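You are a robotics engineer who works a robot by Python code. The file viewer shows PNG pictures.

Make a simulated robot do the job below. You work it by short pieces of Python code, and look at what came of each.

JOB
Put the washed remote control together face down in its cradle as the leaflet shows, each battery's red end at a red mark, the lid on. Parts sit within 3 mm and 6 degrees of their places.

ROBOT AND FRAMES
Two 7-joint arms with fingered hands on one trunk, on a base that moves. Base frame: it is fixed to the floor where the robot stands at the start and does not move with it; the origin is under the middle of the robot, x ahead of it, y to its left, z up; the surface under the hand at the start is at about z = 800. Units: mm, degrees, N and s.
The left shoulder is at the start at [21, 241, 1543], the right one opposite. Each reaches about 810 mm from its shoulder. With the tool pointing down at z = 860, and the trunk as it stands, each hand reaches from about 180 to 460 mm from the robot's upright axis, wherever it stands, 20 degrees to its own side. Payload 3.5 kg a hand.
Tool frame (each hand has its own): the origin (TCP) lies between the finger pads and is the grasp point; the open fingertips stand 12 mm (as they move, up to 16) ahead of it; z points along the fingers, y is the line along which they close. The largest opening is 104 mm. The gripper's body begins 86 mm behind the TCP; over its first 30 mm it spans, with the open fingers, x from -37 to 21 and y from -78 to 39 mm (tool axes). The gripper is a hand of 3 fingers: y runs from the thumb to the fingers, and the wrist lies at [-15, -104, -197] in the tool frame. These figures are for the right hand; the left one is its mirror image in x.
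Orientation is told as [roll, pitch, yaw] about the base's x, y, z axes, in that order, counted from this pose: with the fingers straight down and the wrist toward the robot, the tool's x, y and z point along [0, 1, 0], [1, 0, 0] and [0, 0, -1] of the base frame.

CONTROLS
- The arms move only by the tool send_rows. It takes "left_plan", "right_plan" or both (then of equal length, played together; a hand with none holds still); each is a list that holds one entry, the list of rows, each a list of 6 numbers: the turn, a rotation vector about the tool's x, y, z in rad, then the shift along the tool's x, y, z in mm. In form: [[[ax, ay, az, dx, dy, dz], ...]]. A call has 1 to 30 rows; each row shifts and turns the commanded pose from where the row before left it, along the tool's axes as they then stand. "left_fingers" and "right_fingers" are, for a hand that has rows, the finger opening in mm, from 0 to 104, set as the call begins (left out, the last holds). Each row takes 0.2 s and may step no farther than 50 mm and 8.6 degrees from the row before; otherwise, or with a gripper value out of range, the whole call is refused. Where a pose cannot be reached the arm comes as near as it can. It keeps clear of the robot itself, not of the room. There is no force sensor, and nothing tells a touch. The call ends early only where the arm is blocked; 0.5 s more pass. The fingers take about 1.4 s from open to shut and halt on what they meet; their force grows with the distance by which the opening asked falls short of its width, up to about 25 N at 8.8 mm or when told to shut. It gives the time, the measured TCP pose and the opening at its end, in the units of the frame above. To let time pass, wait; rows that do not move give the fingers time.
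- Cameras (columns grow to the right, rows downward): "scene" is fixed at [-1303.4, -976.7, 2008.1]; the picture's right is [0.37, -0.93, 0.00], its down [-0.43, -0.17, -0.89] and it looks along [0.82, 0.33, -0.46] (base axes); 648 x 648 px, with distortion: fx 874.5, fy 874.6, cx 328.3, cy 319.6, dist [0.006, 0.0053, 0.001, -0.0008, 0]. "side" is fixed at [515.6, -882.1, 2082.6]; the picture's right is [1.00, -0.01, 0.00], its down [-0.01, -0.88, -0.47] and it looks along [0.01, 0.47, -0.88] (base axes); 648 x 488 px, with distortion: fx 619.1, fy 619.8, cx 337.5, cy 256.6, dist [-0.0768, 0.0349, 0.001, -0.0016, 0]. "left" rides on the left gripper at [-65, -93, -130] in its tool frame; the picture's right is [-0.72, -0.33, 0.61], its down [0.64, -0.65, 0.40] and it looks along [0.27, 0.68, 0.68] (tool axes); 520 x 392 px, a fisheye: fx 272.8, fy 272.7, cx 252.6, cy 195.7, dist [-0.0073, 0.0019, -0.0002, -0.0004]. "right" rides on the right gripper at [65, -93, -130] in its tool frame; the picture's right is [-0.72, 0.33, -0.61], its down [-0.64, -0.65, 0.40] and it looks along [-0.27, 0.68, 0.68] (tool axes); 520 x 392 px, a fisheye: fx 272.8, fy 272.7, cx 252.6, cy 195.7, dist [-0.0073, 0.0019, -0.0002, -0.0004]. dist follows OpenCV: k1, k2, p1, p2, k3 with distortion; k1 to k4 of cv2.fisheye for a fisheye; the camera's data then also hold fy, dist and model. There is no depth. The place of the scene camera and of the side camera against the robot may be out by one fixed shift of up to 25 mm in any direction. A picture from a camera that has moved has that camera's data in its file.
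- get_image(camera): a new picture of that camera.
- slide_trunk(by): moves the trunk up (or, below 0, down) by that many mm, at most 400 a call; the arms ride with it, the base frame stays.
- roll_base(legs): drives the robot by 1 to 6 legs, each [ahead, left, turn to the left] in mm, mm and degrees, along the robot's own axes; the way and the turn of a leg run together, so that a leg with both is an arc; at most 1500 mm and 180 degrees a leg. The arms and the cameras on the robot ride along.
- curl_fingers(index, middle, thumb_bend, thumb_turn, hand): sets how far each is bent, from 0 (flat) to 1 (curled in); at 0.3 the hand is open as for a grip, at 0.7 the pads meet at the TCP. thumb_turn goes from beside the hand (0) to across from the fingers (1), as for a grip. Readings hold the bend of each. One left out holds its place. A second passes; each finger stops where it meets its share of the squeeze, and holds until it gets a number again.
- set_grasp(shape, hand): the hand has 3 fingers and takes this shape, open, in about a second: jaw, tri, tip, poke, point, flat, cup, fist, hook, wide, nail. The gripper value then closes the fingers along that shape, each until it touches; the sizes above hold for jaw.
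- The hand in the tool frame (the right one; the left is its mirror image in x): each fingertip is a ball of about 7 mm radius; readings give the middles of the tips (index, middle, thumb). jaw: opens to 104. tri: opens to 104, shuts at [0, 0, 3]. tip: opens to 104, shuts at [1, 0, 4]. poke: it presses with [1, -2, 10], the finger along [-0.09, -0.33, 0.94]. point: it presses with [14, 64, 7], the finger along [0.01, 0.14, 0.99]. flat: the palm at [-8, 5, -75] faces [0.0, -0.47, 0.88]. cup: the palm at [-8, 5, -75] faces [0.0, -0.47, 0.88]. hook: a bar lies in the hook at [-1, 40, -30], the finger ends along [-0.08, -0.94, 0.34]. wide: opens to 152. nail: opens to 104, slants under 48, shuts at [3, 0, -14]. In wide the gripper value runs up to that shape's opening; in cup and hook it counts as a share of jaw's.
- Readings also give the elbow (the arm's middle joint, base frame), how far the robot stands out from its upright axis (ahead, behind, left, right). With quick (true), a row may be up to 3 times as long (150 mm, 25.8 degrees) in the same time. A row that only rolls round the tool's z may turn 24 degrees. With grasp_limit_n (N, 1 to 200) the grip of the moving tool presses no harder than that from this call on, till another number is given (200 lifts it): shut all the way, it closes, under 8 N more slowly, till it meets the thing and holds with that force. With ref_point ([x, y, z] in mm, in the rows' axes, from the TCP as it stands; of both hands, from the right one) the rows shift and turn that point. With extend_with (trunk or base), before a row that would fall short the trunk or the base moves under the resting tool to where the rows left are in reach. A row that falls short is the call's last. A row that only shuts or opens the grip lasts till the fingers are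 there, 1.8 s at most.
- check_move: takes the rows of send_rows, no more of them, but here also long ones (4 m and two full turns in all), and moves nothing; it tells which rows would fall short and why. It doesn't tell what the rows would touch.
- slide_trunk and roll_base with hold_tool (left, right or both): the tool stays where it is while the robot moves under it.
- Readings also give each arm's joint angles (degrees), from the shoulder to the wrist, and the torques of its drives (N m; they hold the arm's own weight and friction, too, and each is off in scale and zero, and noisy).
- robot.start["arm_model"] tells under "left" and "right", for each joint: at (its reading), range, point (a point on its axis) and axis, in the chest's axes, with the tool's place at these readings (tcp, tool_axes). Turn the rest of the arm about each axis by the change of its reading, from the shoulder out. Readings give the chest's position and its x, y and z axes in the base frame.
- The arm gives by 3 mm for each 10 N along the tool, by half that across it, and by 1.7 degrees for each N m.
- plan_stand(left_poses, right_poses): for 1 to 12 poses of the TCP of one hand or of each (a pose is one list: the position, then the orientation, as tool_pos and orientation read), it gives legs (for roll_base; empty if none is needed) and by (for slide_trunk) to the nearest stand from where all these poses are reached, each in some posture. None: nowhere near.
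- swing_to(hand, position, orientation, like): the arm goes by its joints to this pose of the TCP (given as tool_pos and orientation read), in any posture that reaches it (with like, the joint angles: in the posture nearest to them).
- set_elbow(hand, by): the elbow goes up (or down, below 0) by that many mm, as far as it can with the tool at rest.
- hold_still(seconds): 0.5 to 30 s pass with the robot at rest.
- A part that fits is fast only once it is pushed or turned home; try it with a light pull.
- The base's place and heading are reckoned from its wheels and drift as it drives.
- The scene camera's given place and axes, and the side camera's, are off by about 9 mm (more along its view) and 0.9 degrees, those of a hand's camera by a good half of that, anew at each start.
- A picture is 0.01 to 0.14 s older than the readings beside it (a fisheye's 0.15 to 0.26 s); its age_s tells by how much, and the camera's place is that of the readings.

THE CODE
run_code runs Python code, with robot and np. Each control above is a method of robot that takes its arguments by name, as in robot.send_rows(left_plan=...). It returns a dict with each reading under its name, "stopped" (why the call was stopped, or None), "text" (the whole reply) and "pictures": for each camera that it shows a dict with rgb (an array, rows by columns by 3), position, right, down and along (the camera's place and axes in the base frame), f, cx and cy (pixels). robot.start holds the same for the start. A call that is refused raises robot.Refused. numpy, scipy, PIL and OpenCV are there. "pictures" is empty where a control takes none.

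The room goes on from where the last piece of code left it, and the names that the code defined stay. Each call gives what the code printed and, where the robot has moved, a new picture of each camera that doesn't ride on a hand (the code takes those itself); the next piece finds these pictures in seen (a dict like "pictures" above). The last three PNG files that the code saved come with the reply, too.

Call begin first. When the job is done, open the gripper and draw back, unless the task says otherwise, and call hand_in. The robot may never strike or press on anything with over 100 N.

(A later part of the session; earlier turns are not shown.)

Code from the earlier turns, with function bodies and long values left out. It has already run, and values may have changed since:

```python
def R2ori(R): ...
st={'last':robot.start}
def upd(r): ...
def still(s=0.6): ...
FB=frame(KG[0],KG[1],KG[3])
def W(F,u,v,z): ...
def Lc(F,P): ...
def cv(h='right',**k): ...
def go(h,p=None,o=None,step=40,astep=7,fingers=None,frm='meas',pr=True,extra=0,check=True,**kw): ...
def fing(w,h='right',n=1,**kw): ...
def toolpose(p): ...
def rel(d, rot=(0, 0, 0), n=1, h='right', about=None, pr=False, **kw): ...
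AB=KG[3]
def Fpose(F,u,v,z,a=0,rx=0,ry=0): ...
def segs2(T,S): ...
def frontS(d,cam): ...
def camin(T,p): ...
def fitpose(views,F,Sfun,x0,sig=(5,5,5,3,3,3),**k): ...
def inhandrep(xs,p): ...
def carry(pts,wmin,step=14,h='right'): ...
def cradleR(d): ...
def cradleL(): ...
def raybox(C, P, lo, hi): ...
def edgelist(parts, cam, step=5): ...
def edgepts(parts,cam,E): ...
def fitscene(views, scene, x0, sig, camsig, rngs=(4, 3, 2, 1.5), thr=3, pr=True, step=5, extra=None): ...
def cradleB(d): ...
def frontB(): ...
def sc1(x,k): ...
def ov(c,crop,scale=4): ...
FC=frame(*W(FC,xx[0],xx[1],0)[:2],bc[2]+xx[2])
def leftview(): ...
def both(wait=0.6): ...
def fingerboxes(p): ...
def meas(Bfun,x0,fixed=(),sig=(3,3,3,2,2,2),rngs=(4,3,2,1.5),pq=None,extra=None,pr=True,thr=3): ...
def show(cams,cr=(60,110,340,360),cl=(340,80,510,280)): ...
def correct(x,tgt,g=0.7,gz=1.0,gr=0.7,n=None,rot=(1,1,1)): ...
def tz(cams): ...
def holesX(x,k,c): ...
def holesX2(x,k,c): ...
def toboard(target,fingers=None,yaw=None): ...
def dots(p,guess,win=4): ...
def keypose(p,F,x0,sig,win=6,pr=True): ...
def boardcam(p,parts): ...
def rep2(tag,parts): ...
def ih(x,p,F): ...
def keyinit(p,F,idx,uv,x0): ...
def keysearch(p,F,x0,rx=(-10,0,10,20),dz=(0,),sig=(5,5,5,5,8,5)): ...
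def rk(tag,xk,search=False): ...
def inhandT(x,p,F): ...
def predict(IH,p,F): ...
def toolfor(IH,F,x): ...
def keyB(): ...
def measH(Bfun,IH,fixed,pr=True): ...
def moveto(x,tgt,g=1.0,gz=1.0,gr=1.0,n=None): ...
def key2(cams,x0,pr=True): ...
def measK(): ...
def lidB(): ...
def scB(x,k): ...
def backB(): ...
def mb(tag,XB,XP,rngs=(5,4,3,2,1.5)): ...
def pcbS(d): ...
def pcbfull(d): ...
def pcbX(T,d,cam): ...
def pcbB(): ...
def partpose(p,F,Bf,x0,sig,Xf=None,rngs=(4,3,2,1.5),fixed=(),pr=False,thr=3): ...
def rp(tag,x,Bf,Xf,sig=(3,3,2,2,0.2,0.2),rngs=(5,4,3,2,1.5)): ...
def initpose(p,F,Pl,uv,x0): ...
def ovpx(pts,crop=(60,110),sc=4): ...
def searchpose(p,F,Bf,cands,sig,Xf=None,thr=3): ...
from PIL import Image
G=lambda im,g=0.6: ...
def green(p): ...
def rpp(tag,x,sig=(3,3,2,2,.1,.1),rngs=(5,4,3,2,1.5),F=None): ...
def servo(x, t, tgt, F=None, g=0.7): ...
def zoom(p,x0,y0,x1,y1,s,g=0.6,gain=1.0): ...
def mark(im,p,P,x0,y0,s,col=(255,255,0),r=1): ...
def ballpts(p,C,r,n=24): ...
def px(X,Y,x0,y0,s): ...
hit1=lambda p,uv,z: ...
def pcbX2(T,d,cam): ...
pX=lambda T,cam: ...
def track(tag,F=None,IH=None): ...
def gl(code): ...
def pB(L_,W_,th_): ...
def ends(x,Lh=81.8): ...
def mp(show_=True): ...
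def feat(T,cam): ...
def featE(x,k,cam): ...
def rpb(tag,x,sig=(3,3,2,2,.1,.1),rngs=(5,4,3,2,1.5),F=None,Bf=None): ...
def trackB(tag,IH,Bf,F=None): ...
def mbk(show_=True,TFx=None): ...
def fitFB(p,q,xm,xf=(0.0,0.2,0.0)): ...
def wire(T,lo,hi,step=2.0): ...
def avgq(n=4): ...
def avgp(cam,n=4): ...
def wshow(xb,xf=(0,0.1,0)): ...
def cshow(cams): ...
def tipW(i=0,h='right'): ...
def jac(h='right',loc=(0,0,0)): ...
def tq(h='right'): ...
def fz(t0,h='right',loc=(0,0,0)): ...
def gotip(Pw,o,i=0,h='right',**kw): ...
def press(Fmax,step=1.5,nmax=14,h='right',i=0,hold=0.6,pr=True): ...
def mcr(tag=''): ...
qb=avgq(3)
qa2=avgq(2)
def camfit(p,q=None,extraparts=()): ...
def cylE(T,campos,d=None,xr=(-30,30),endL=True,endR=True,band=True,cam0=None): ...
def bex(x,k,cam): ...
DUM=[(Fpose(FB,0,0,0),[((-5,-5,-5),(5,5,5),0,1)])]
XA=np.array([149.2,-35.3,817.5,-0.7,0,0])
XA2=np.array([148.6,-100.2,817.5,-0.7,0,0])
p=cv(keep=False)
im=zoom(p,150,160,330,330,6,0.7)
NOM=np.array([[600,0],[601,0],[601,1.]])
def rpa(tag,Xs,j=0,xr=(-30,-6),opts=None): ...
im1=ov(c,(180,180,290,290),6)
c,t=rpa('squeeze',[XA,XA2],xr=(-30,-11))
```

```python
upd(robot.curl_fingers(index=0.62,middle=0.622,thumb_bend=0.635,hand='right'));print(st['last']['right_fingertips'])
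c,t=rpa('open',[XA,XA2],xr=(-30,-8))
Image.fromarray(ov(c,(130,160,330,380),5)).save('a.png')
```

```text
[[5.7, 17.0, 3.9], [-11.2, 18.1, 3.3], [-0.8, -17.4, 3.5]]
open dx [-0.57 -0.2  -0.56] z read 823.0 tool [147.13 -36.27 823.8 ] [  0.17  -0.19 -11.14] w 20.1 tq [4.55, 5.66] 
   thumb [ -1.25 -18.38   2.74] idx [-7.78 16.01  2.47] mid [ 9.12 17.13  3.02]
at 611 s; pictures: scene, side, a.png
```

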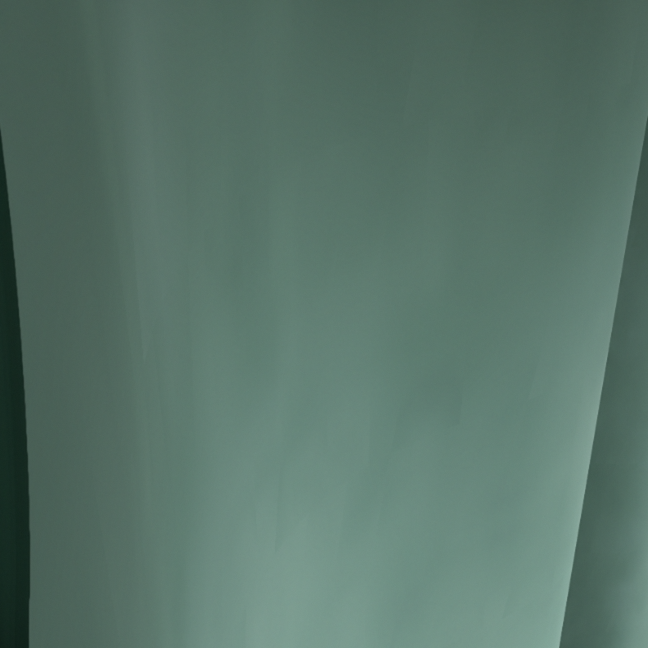

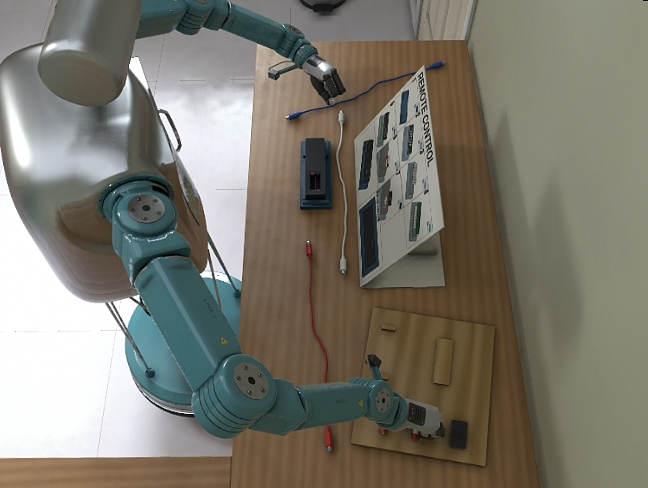

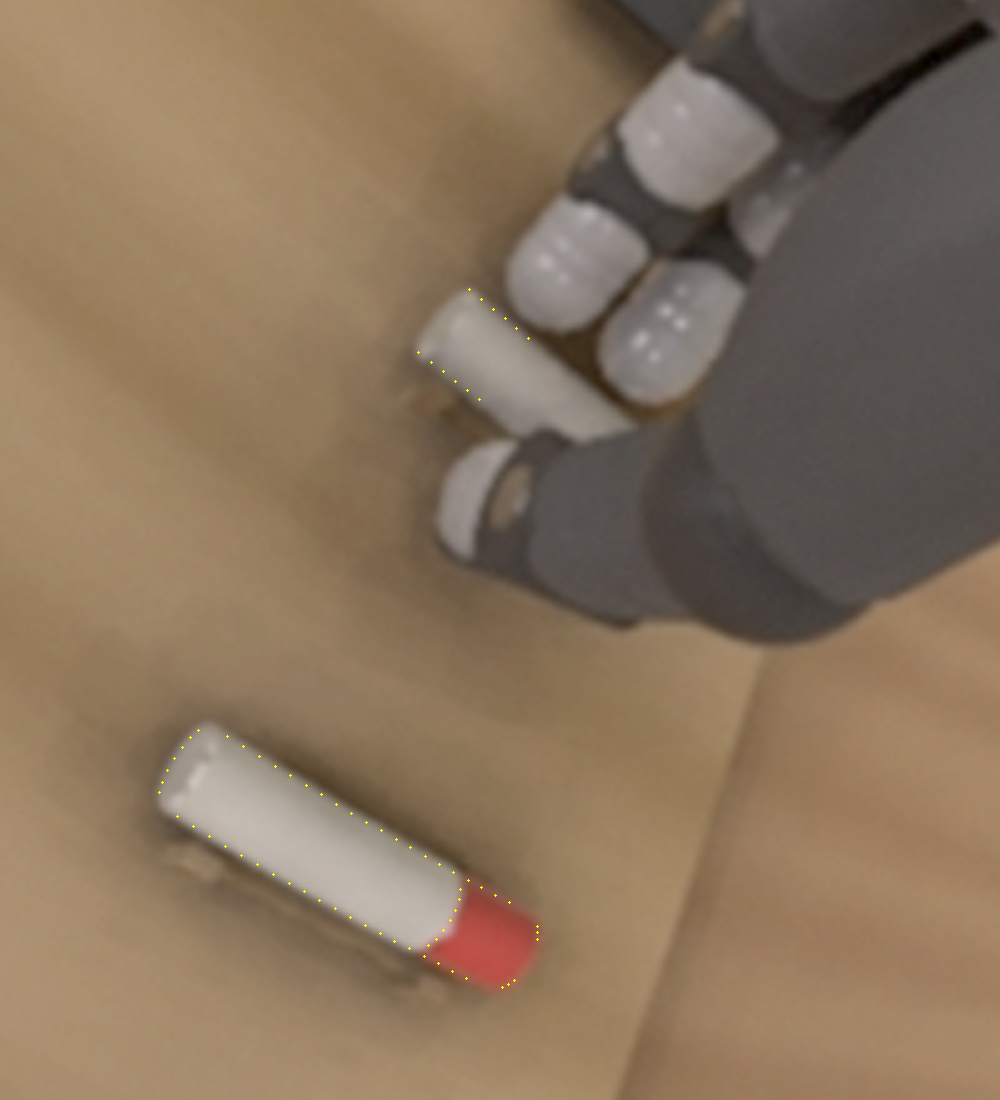

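```python
XA[0]=151.3
T=Fpose(FB,*XA)
rel(T[1]@np.array([0.0,0.3,-1.2]),T[1][:,0]*8,n=3,about=T[0])
c,t=rpa('pitched',[XA,XA2],xr=(-30,-8))
Image.fromarray(ov(c,(130,160,330,380),5)).save('a.png')
```

```text
pitched dx [ 0.8  -0.28 -0.83] z read 822.3 tool [147.81 -37.17 823.61] [  0.03  -8.28 -11.19] w 18.7 tq [3.79, 6.55] 
   thumb [ -2.87 -17.15   2.48] idx [-9.17 15.47  4.7 ] mid [ 7.73 16.47  5.44]
at 613 s; pictures: scene, side, a.png
```

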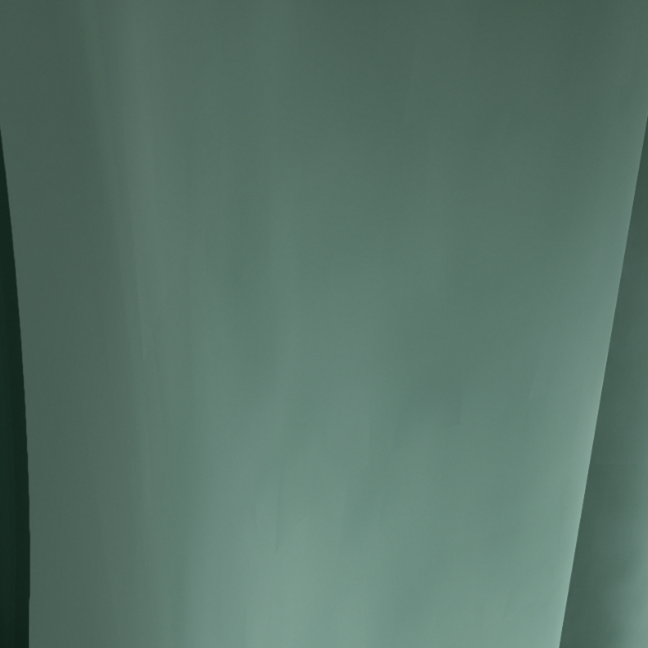

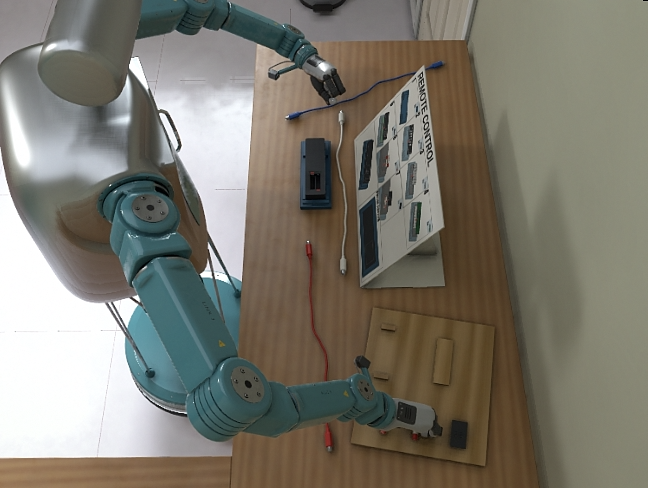

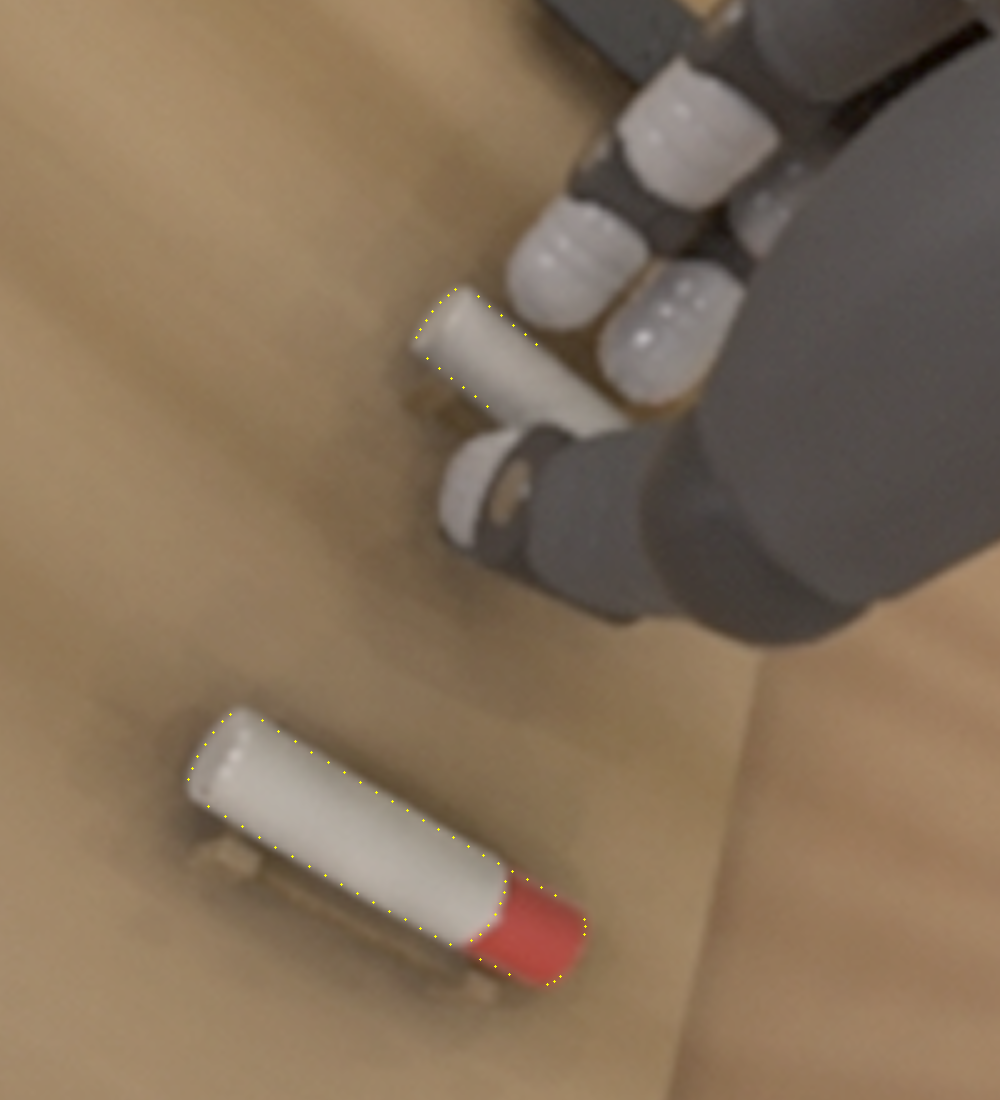

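```python
print(st['last']['right_fingertips'],st['last']['right_bend'],tq())
pb=avgp(c,3)
rel([0,0,2.5],n=2)
c,t=rpa('up',[XA,XA2],xr=(-30,-8))
print(st['last']['right_fingertips'],st['last']['right_bend'],tq())
pa=avgp(c,3)
Image.fromarray(np.hstack([zoom(pb,195,200,275,295,8,0.6,1.3),zoom(pa,195,200,275,295,8,0.6,1.3)])).save('a.png')
```

```text
[[5.7, 17.0, 3.9], [-11.2, 18.1, 3.3], [-0.6, -15.6, 1.4]] [0.62, 0.62, 0.62, 1.0] [ 3.79  6.55  2.69 -1.03 -0.35 -0.12  0.07]
up dx [ 1.62 -0.47 -1.41] z read 824.1 tool [147.12 -37.74 825.55] [ -0.09  -8.25 -11.19] w 19.7 tq [4.04, 7.46] 
   thumb [ -4.45 -18.43   3.01] idx [-9.85 14.89  6.62] mid [ 7.05 15.89  7.4 ]
[[5.7, 17.0, 3.9], [-11.2, 18.1, 3.3], [0.3, -16.5, 2.7]] [0.62, 0.62, 0.63, 1.0] [ 4.04  7.46  3.01 -0.85 -0.33 -0.13  0.01]
at 615 s; pictures: scene, side, a.png
```

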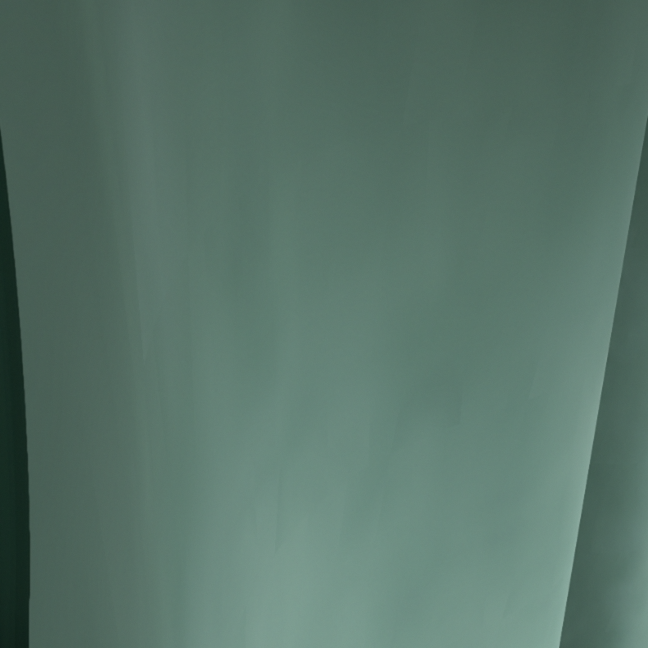

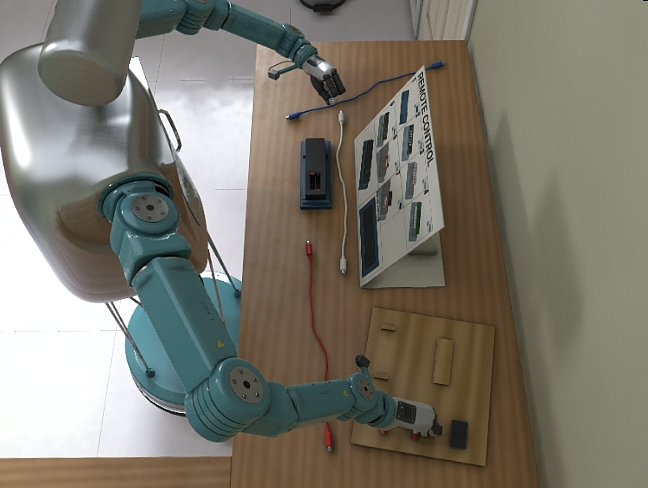

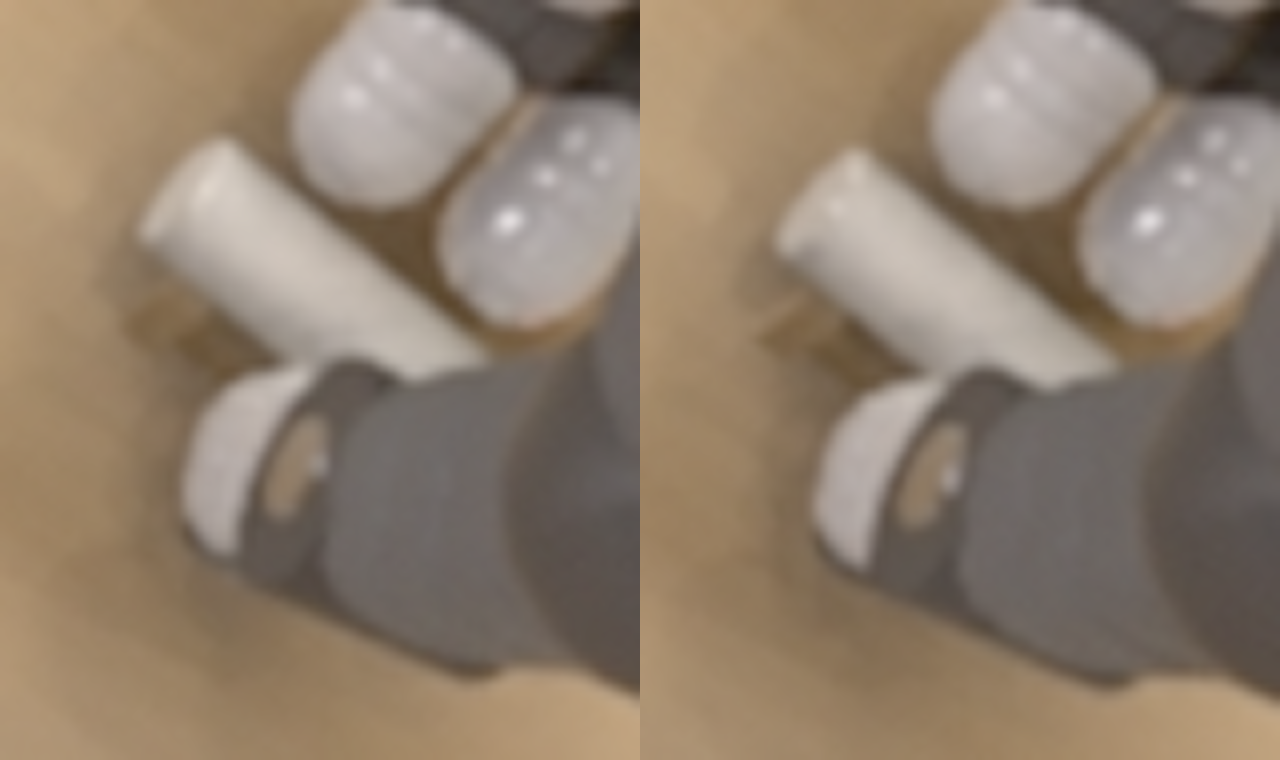

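```python
im=zoom(qb,360,70,490,190,9,0.6,1.1)
for C_ in ([-2.18,27.9,838.91],[14.22,28.29,839.45],[3.05,-28.78,838.6]):
    mark(im,qb,ballpts(qb,W(FC,*C_),7),360,70,9,(255,0,0),2)
Image.fromarray(im).save('a.png')
im=zoom(qa2,350,40,490,170,8,0.6,1.1)
Image.fromarray(im).save('b.png')
print(Lc(FC,qb['position']))
```

```text
[-235.16  -86.45  894.6 ]
at 615 s; pictures: a.png, b.png
```

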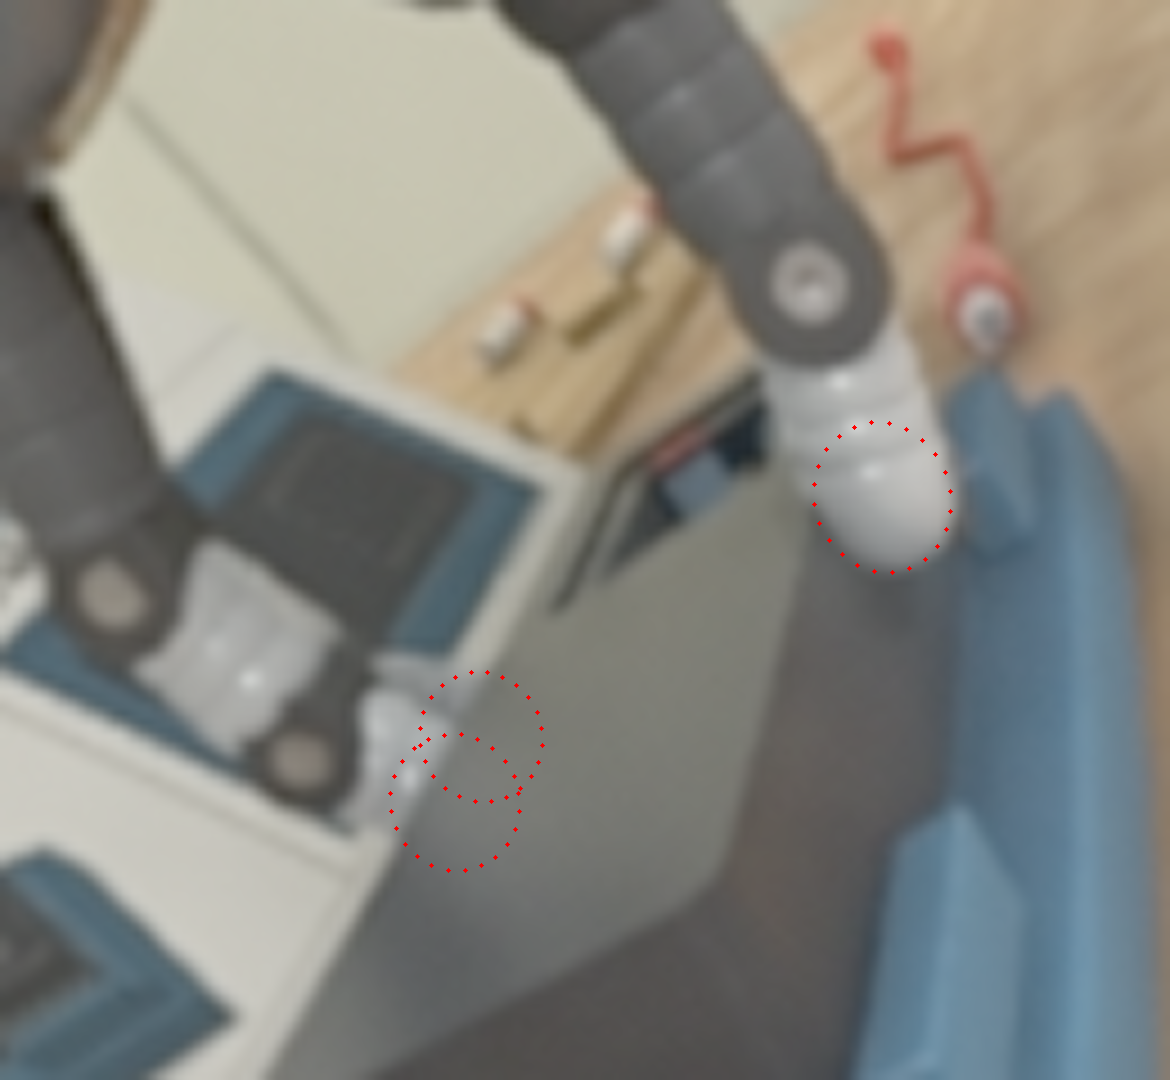

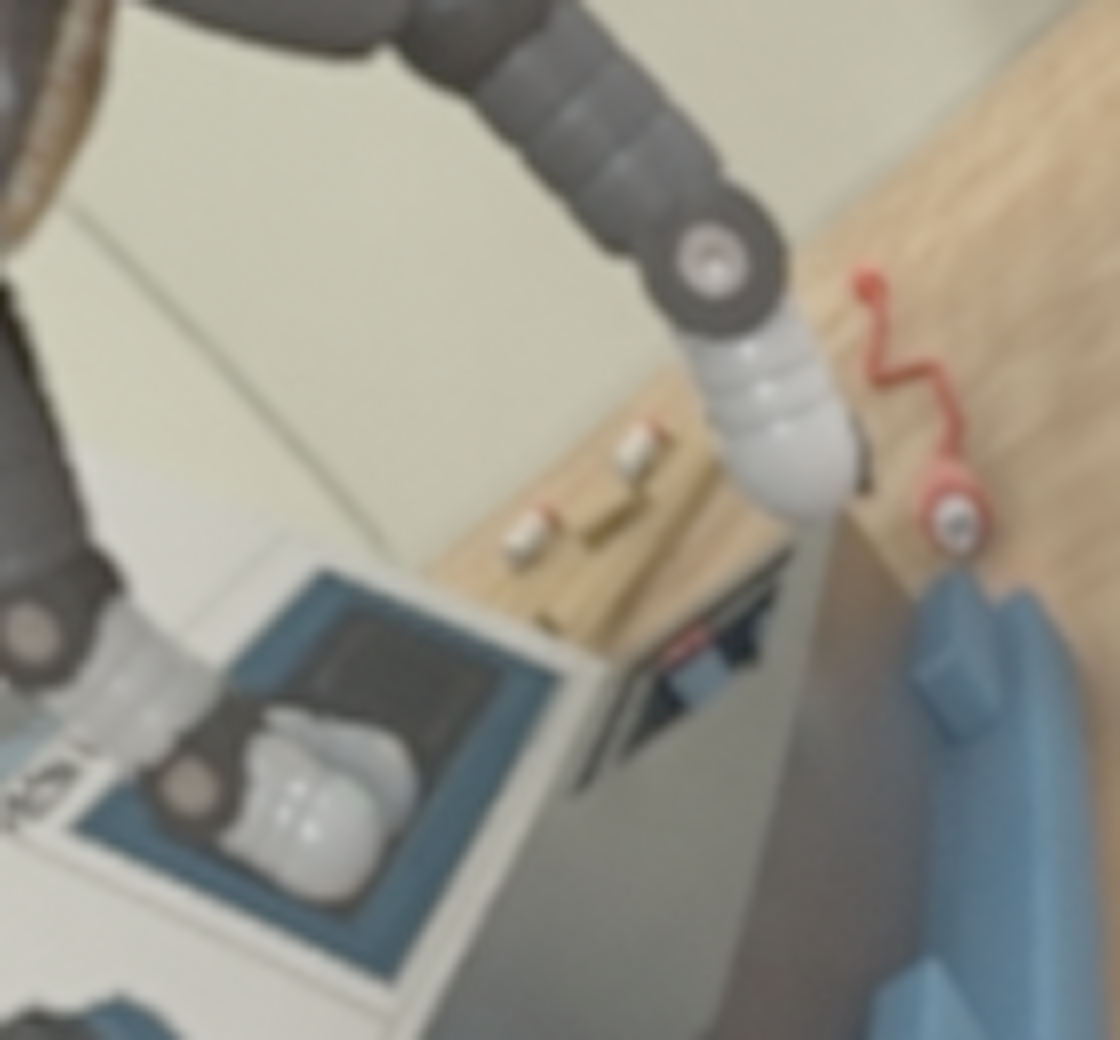

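```python
rel([0,0,30],n=4)
go('right',W(FB,150,-35.3,860),[0,0,AB-0.7],step=10,astep=4)
def tips(tag): print(tag,st['last']['right_bend'],st['last']['right_fingertips'],st['last']['right_width'])
upd(robot.set_grasp(shape='tip',hand='right'));still(0.8);tips('tip open')
fing(24,n=2);still(1.0);tips('tip 24')
fing(10,n=2);still(0.8);tips('tip 10')
p=cv(keep=False);im1=zoom(p,170,150,310,310,5,0.6)
fing(24,n=2);still(0.6)
upd(robot.curl_fingers(index=0.66,thumb_bend=0.67,hand='right'));still(0.5);tips('curl')
upd(robot.curl_fingers(thumb_turn=0.94,hand='right'));still(0.5);tips('curl turn .94')
p=cv(keep=False);Image.fromarray(np.hstack([im1,zoom(p,170,150,310,310,5,0.6)])).save('a.png')
```

```text
right t 616.8 pos [665.2, -583.8, 859.6] ori [-0.1, 0.1, -11.2] w 19.7 stopped None
tip open [0.31, 0.93, 0.33, 0.97] [[-0.2, 56.3, 3.1], [-9.8, -4.0, -46.7], [0.1, -58.8, 1.7]] 98.0
tip 24 [0.6, 0.93, 0.61, 1.0] [[-0.4, 18.9, 4.2], [-9.8, -4.0, -46.7], [-0.1, -20.0, 2.8]] 24.3
tip 10 [0.66, 0.93, 0.66, 1.0] [[1.0, 10.9, 4.6], [-9.8, -4.0, -46.7], [-0.4, -13.1, 3.2]] 8.3
curl [0.65, 0.93, 0.67, 1.0] [[6.5, 12.1, 4.3], [-9.8, -4.0, -46.7], [1.3, -11.8, 3.0]] 9.6
curl turn .94 [0.65, 0.93, 0.66, 0.98] [[6.5, 12.1, 4.3], [-9.8, -4.0, -46.7], [8.8, -12.4, 2.6]] 10.4
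at 630 s; pictures: scene, side, a.png
```

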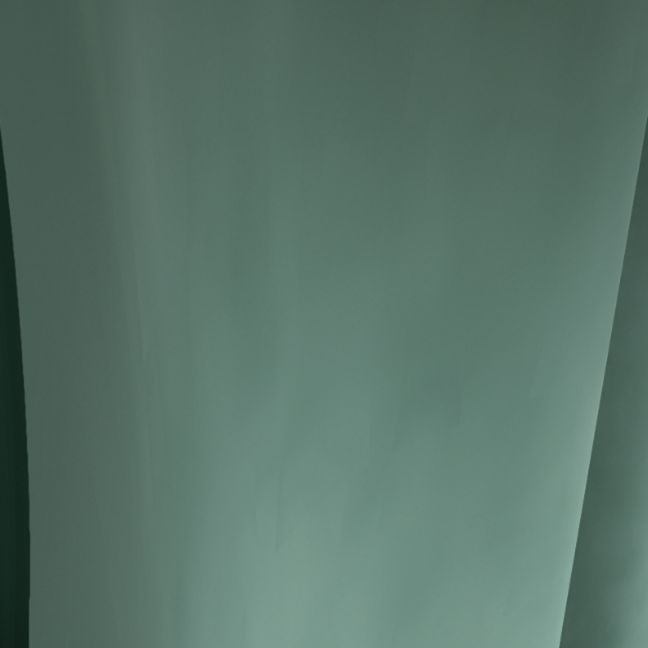

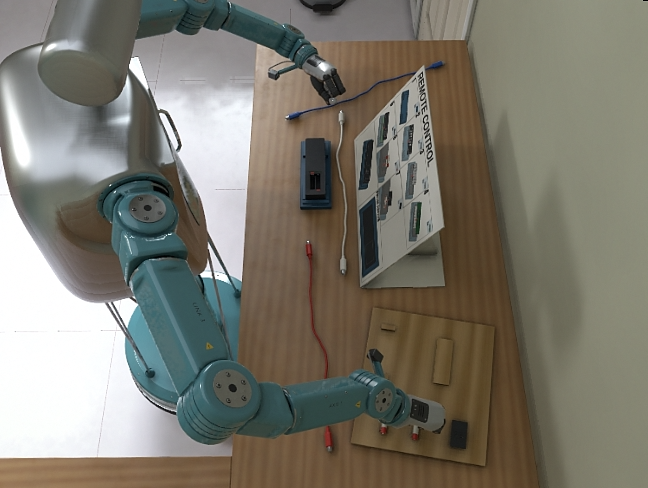

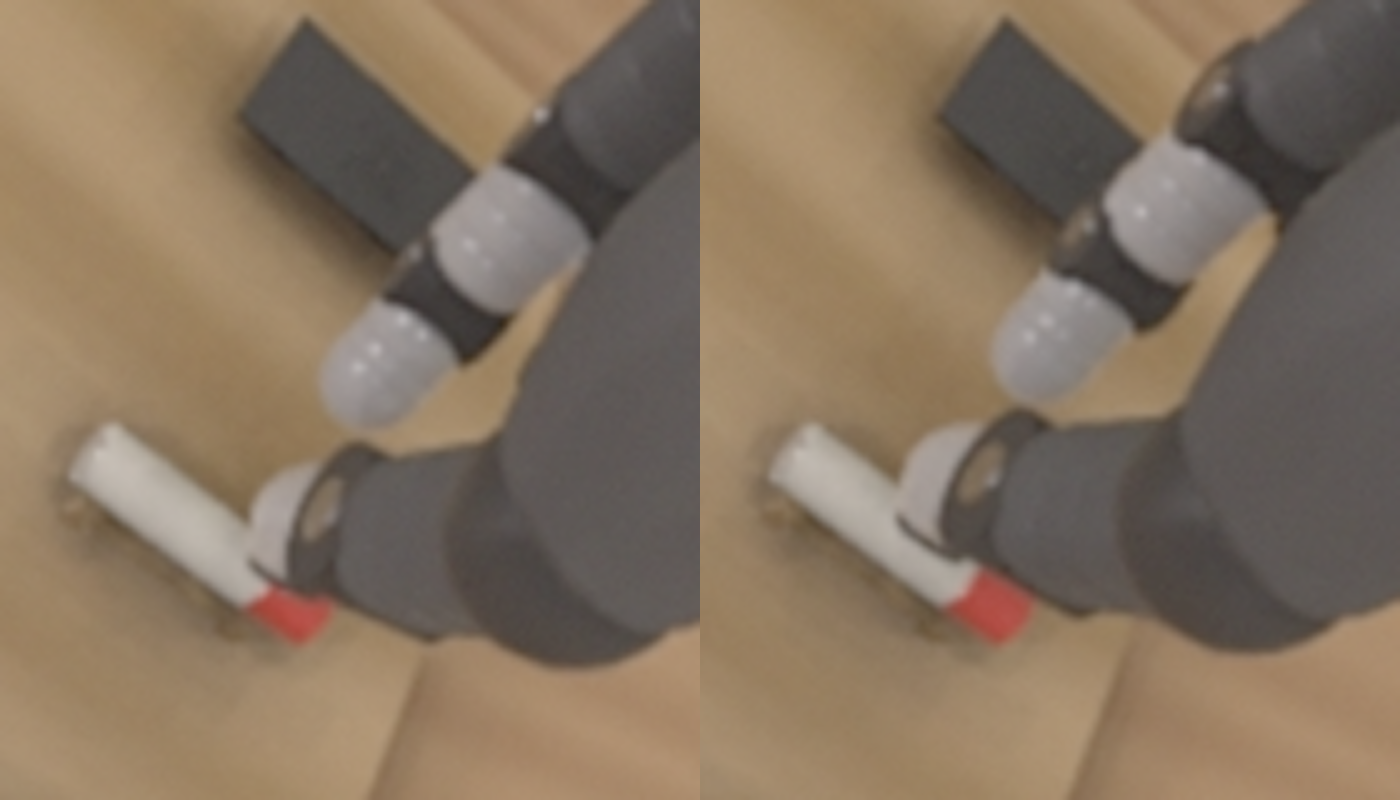

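```python
upd(robot.curl_fingers(index=0.615,thumb_bend=0.625,thumb_turn=0.957,hand='right'));still(0.5);tips('open')
def servo2(x,t,tgt,F=None,g=0.7,gz=1.0):
    F=F or FB;T=Fpose(F,*x)
    cur=(t[0]+t[2])/2
    e=np.array(tgt)-cur;e[:2]*=g;e[2]*=gz;rel(T[1]@e,n=max(1,int(np.ceil(np.linalg.norm(e)/4))))
c,t=rpa('above',[XA,XA2],xr=(-30,0))
servo2(XA,t,(0,0,12),g=0.9)
c,t=rpa('z12',[XA,XA2],xr=(-30,-8))
servo2(XA,t,(0,0,4.5),g=0.6)
c,t=rpa('z4',[XA,XA2],xr=(-30,-8));tips('')
servo2(XA,t,(0,0,1.3),g=0.5,gz=0.9)
c,t=rpa('z1',[XA,XA2],xr=(-30,-8));tips('')
Image.fromarray(ov(c,(130,160,330,380),5)).save('a.png')
```

```text
open [0.61, 0.93, 0.62, 0.98] [[5.3, 18.7, 3.8], [-9.8, -4.0, -46.7], [6.0, -19.0, 3.1]] 22.4
above dx [ 0.55 -1.68 -1.59] z read 859.6 tool [149.76 -35.17 861.41] [ -0.04   0.06 -11.29] w 22.4 tq [4.13, 6.22] 
   thumb [ -7.57 -18.88  40.83] idx [-6.8  18.81 40.08] mid [ 8.22 -3.86 90.62]
z12 dx [ 0.43 -0.84 -1.96] z read 830.8 tool [157.08 -35.42 832.41] [ -0.06   0.04 -11.17] w 22.4 tq [4.71, 7.71] 
   thumb [ -0.22 -19.05  11.81] idx [ 0.48 18.65 11.09] mid [15.53 -4.01 61.62]
z4 dx [ 1.73 -1.61 -1.24] z read 824.4 tool [157.24 -35.73 825.5 ] [  0.02   0.06 -11.23] w 22.4 tq [4.48, 8.15] 
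   thumb [ -0.07 -19.36   4.93] idx [ 0.66 18.34  4.19] mid [15.76 -4.32 54.7 ]
 [0.61, 0.93, 0.62, 0.98] [[5.3, 18.7, 3.8], [-9.8, -4.0, -46.7], [6.0, -19.0, 3.1]] 22.4
z1 dx [ 0.85 -0.42 -0.25] z read 820.9 tool [157.09 -35.79 822.63] [ -0.    -0.05 -11.18] w 22.4 tq [4.53, 8.26] 
   thumb [ -0.2  -19.42   2.02] idx [ 0.5  18.28  1.35] mid [15.6  -4.46 51.83]
 [0.61, 0.93, 0.62, 0.98] [[5.3, 18.7, 3.8], [-9.8, -4.0, -46.7], [6.0, -19.0, 3.1]] 22.4
at 637 s; pictures: scene, side, a.png
```

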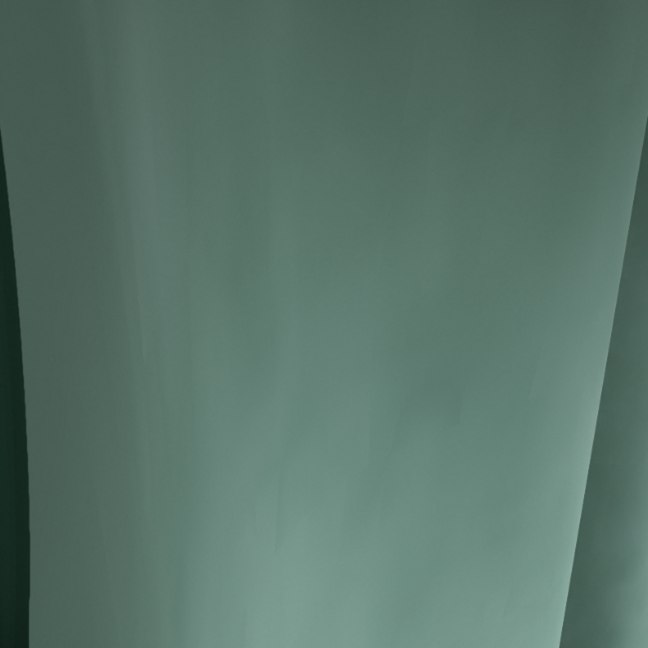

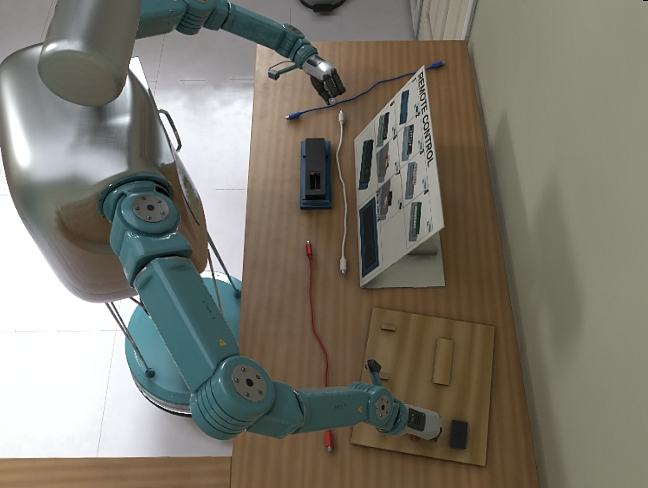

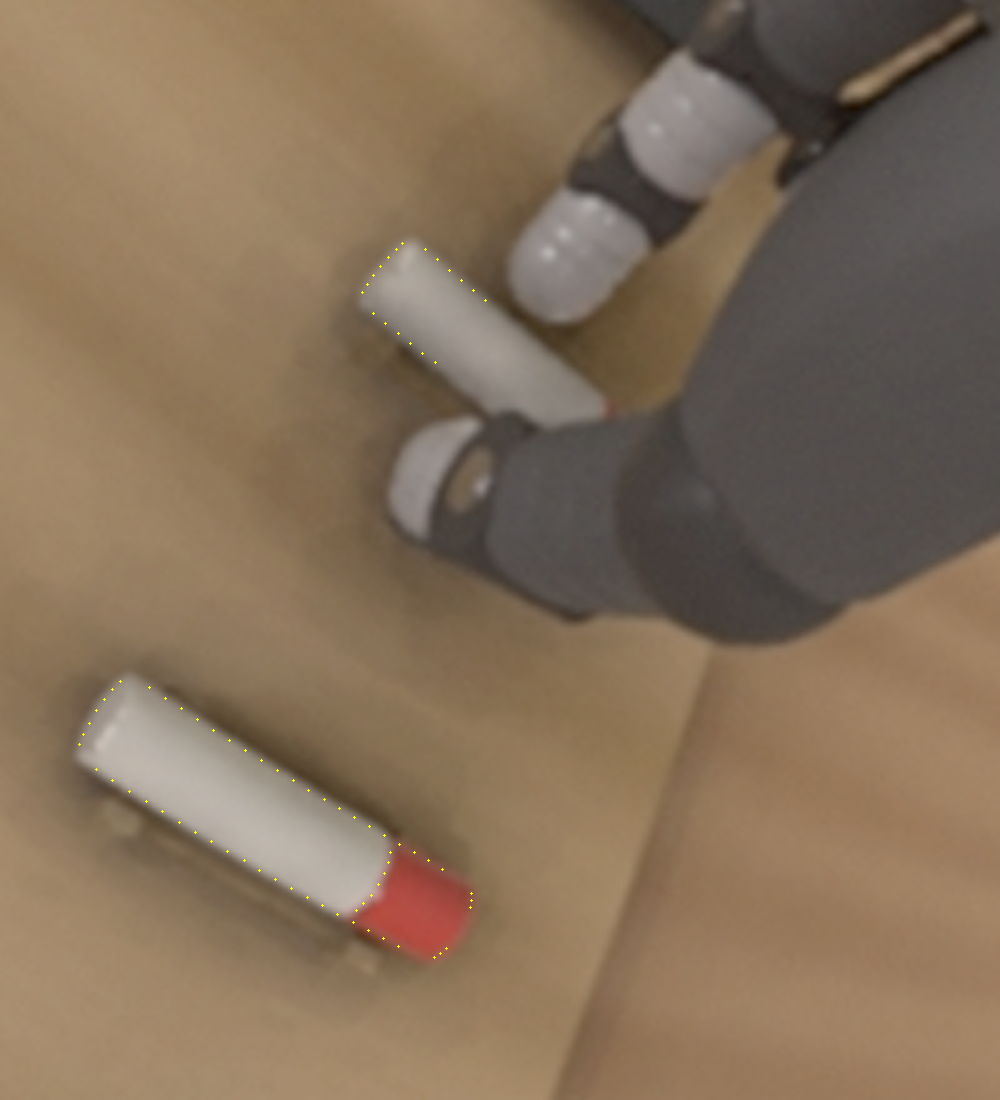

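```python
T=Fpose(FB,*XA)
rel(T[1]@np.array([0,0.3,0]),T[1][:,0]*-4,n=2,about=T[0])
c,t=rpa('p4',[XA,XA2],xr=(-30,-8));tips('')
ref=np.array(st['last']['right_fingertips'])
for i in range(3):
    rel([0,0,-0.7],n=1)
    c,t=rpa('dn',[XA,XA2],xr=(-30,-8));tips('')
    if np.abs(np.array(st['last']['right_fingertips'])-ref).max()>0.3: break
Image.fromarray(ov(c,(130,160,330,380),5)).save('a.png')
```

```text
p4 dx [ 1.61 -0.63 -0.83] z read 821.6 tool [156.33 -34.59 822.62] [ -0.17   4.14 -11.2 ] w 22.7 tq [4.43, 7.0] 
   thumb [ -0.98 -18.4    3.39] idx [ 0.54 19.81 -0.58] mid [14.68  0.16 52.02]
 [0.61, 0.93, 0.62, 0.98] [[4.5, 19.4, 4.3], [-9.8, -4.0, -46.7], [6.0, -19.0, 3.1]] 22.7
dn dx [-0.34 -2.48 -1.61] z read 819.6 tool [156.08 -34.62 822.18] [ -0.12   4.17 -11.37] w 23.5 tq [4.25, 6.42] 
   thumb [ -1.29 -18.42   2.96] idx [-0.37 20.68  0.21] mid [14.47  0.12 51.57]
 [0.61, 0.93, 0.61, 0.98] [[5.2, 20.2, 3.0], [-9.8, -4.0, -46.7], [6.0, -19.0, 3.1]] 23.5
at 640 s; pictures: scene, side, a.png
```

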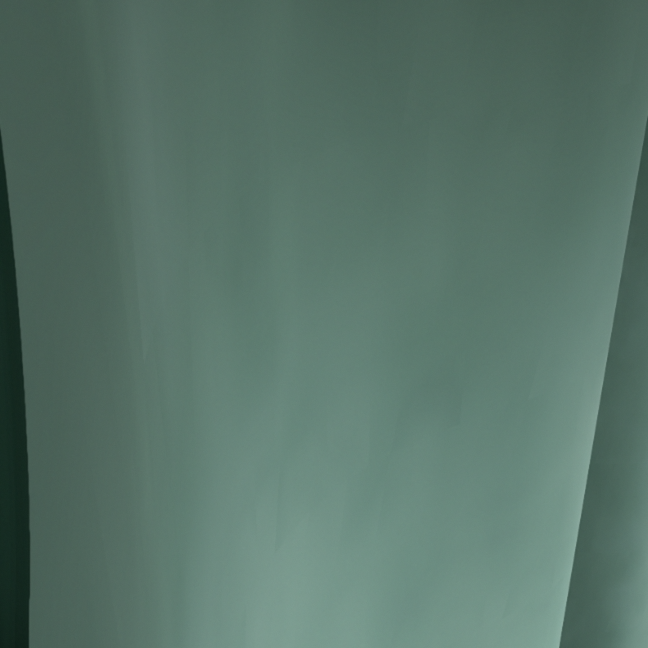

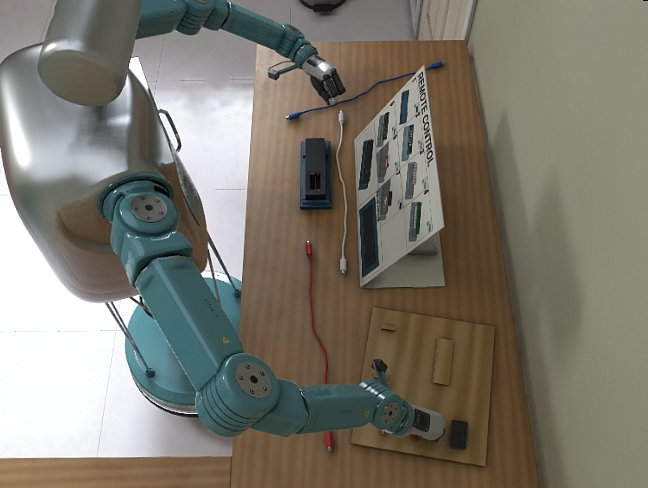

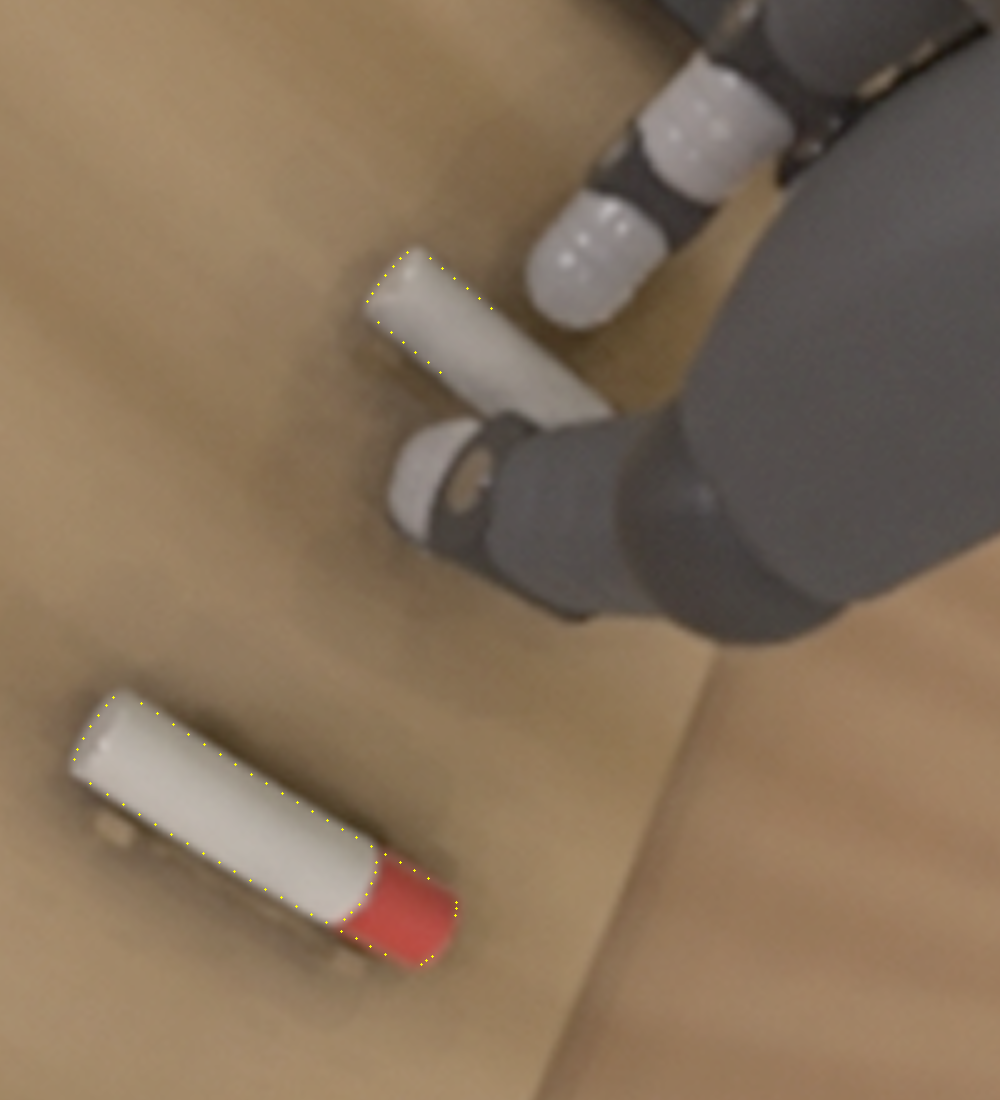

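```python
rel([0,0,1.3],n=1)
rel(T[1]@np.array([0.5,0.0,0]),T[1][:,0]*3.7,n=2,about=T[0])
upd(robot.curl_fingers(index=0.63,thumb_bend=0.638,hand='right'))
c,t=rpa('level',[XA,XA2],xr=(-30,-8));tips('')
zz=(t[0][2]+t[2][2])/2
if zz>2.2:
    servo2(XA,t,(0,0,1.8),g=0.5,gz=1.0)
    c,t=rpa('level2',[XA,XA2],xr=(-30,-8));tips('')
upd(robot.curl_fingers(index=0.657,thumb_bend=0.665,hand='right'))
c,t=rpa('touch',[XA,XA2],xr=(-30,-10));tips('')
im1=ov(c,(170,170,280,280),6)
upd(robot.curl_fingers(index=0.67,thumb_bend=0.677,hand='right'))
c,t=rpa('sq',[XA,XA2],xr=(-30,-10));tips('')
Image.fromarray(np.hstack([im1,ov(c,(170,170,280,280),6)])).save('a.png')
```

```text
level dx [ 0.26 -1.24 -1.07] z read 821.6 tool [157.4  -34.91 822.74] [  0.07   0.33 -11.24] w 19.8 tq [4.36, 7.73] 
   thumb [  0.28 -17.95   2.15] idx [ 0.21 16.55  1.35] mid [15.95 -3.27 51.95]
 [0.63, 0.93, 0.62, 0.98] [[5.9, 16.1, 3.8], [-9.8, -4.0, -46.7], [5.8, -18.4, 3.2]] 19.8
touch dx [ 0.26 -1.2  -1.02] z read 821.6 tool [157.43 -34.91 822.67] [  0.07   0.34 -11.24] w 12.8 tq [4.22, 8.08] 
   thumb [ -0.39 -13.55   2.16] idx [-0.06 13.44  1.2 ] mid [15.98 -3.27 51.88]
 [0.65, 0.93, 0.65, 0.98] [[6.2, 13.0, 3.9], [-9.8, -4.0, -46.7], [6.5, -14.0, 3.1]] 12.8
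sq dx [-0.05 -0.75 -0.09] z read 821.6 tool [157.75 -34.74 821.72] [  0.06   0.38 -11.22] w 9.3 tq [4.27, 7.91] 
   thumb [  1.03 -12.58   1.11] idx [ 0.25 11.41 -0.05] mid [16.29 -3.06 50.93]
 [0.66, 0.93, 0.66, 0.99] [[6.2, 10.8, 4.2], [-9.8, -4.0, -46.7], [5.4, -13.2, 3.2]] 9.3
at 646 s; pictures: scene, side, a.png
```

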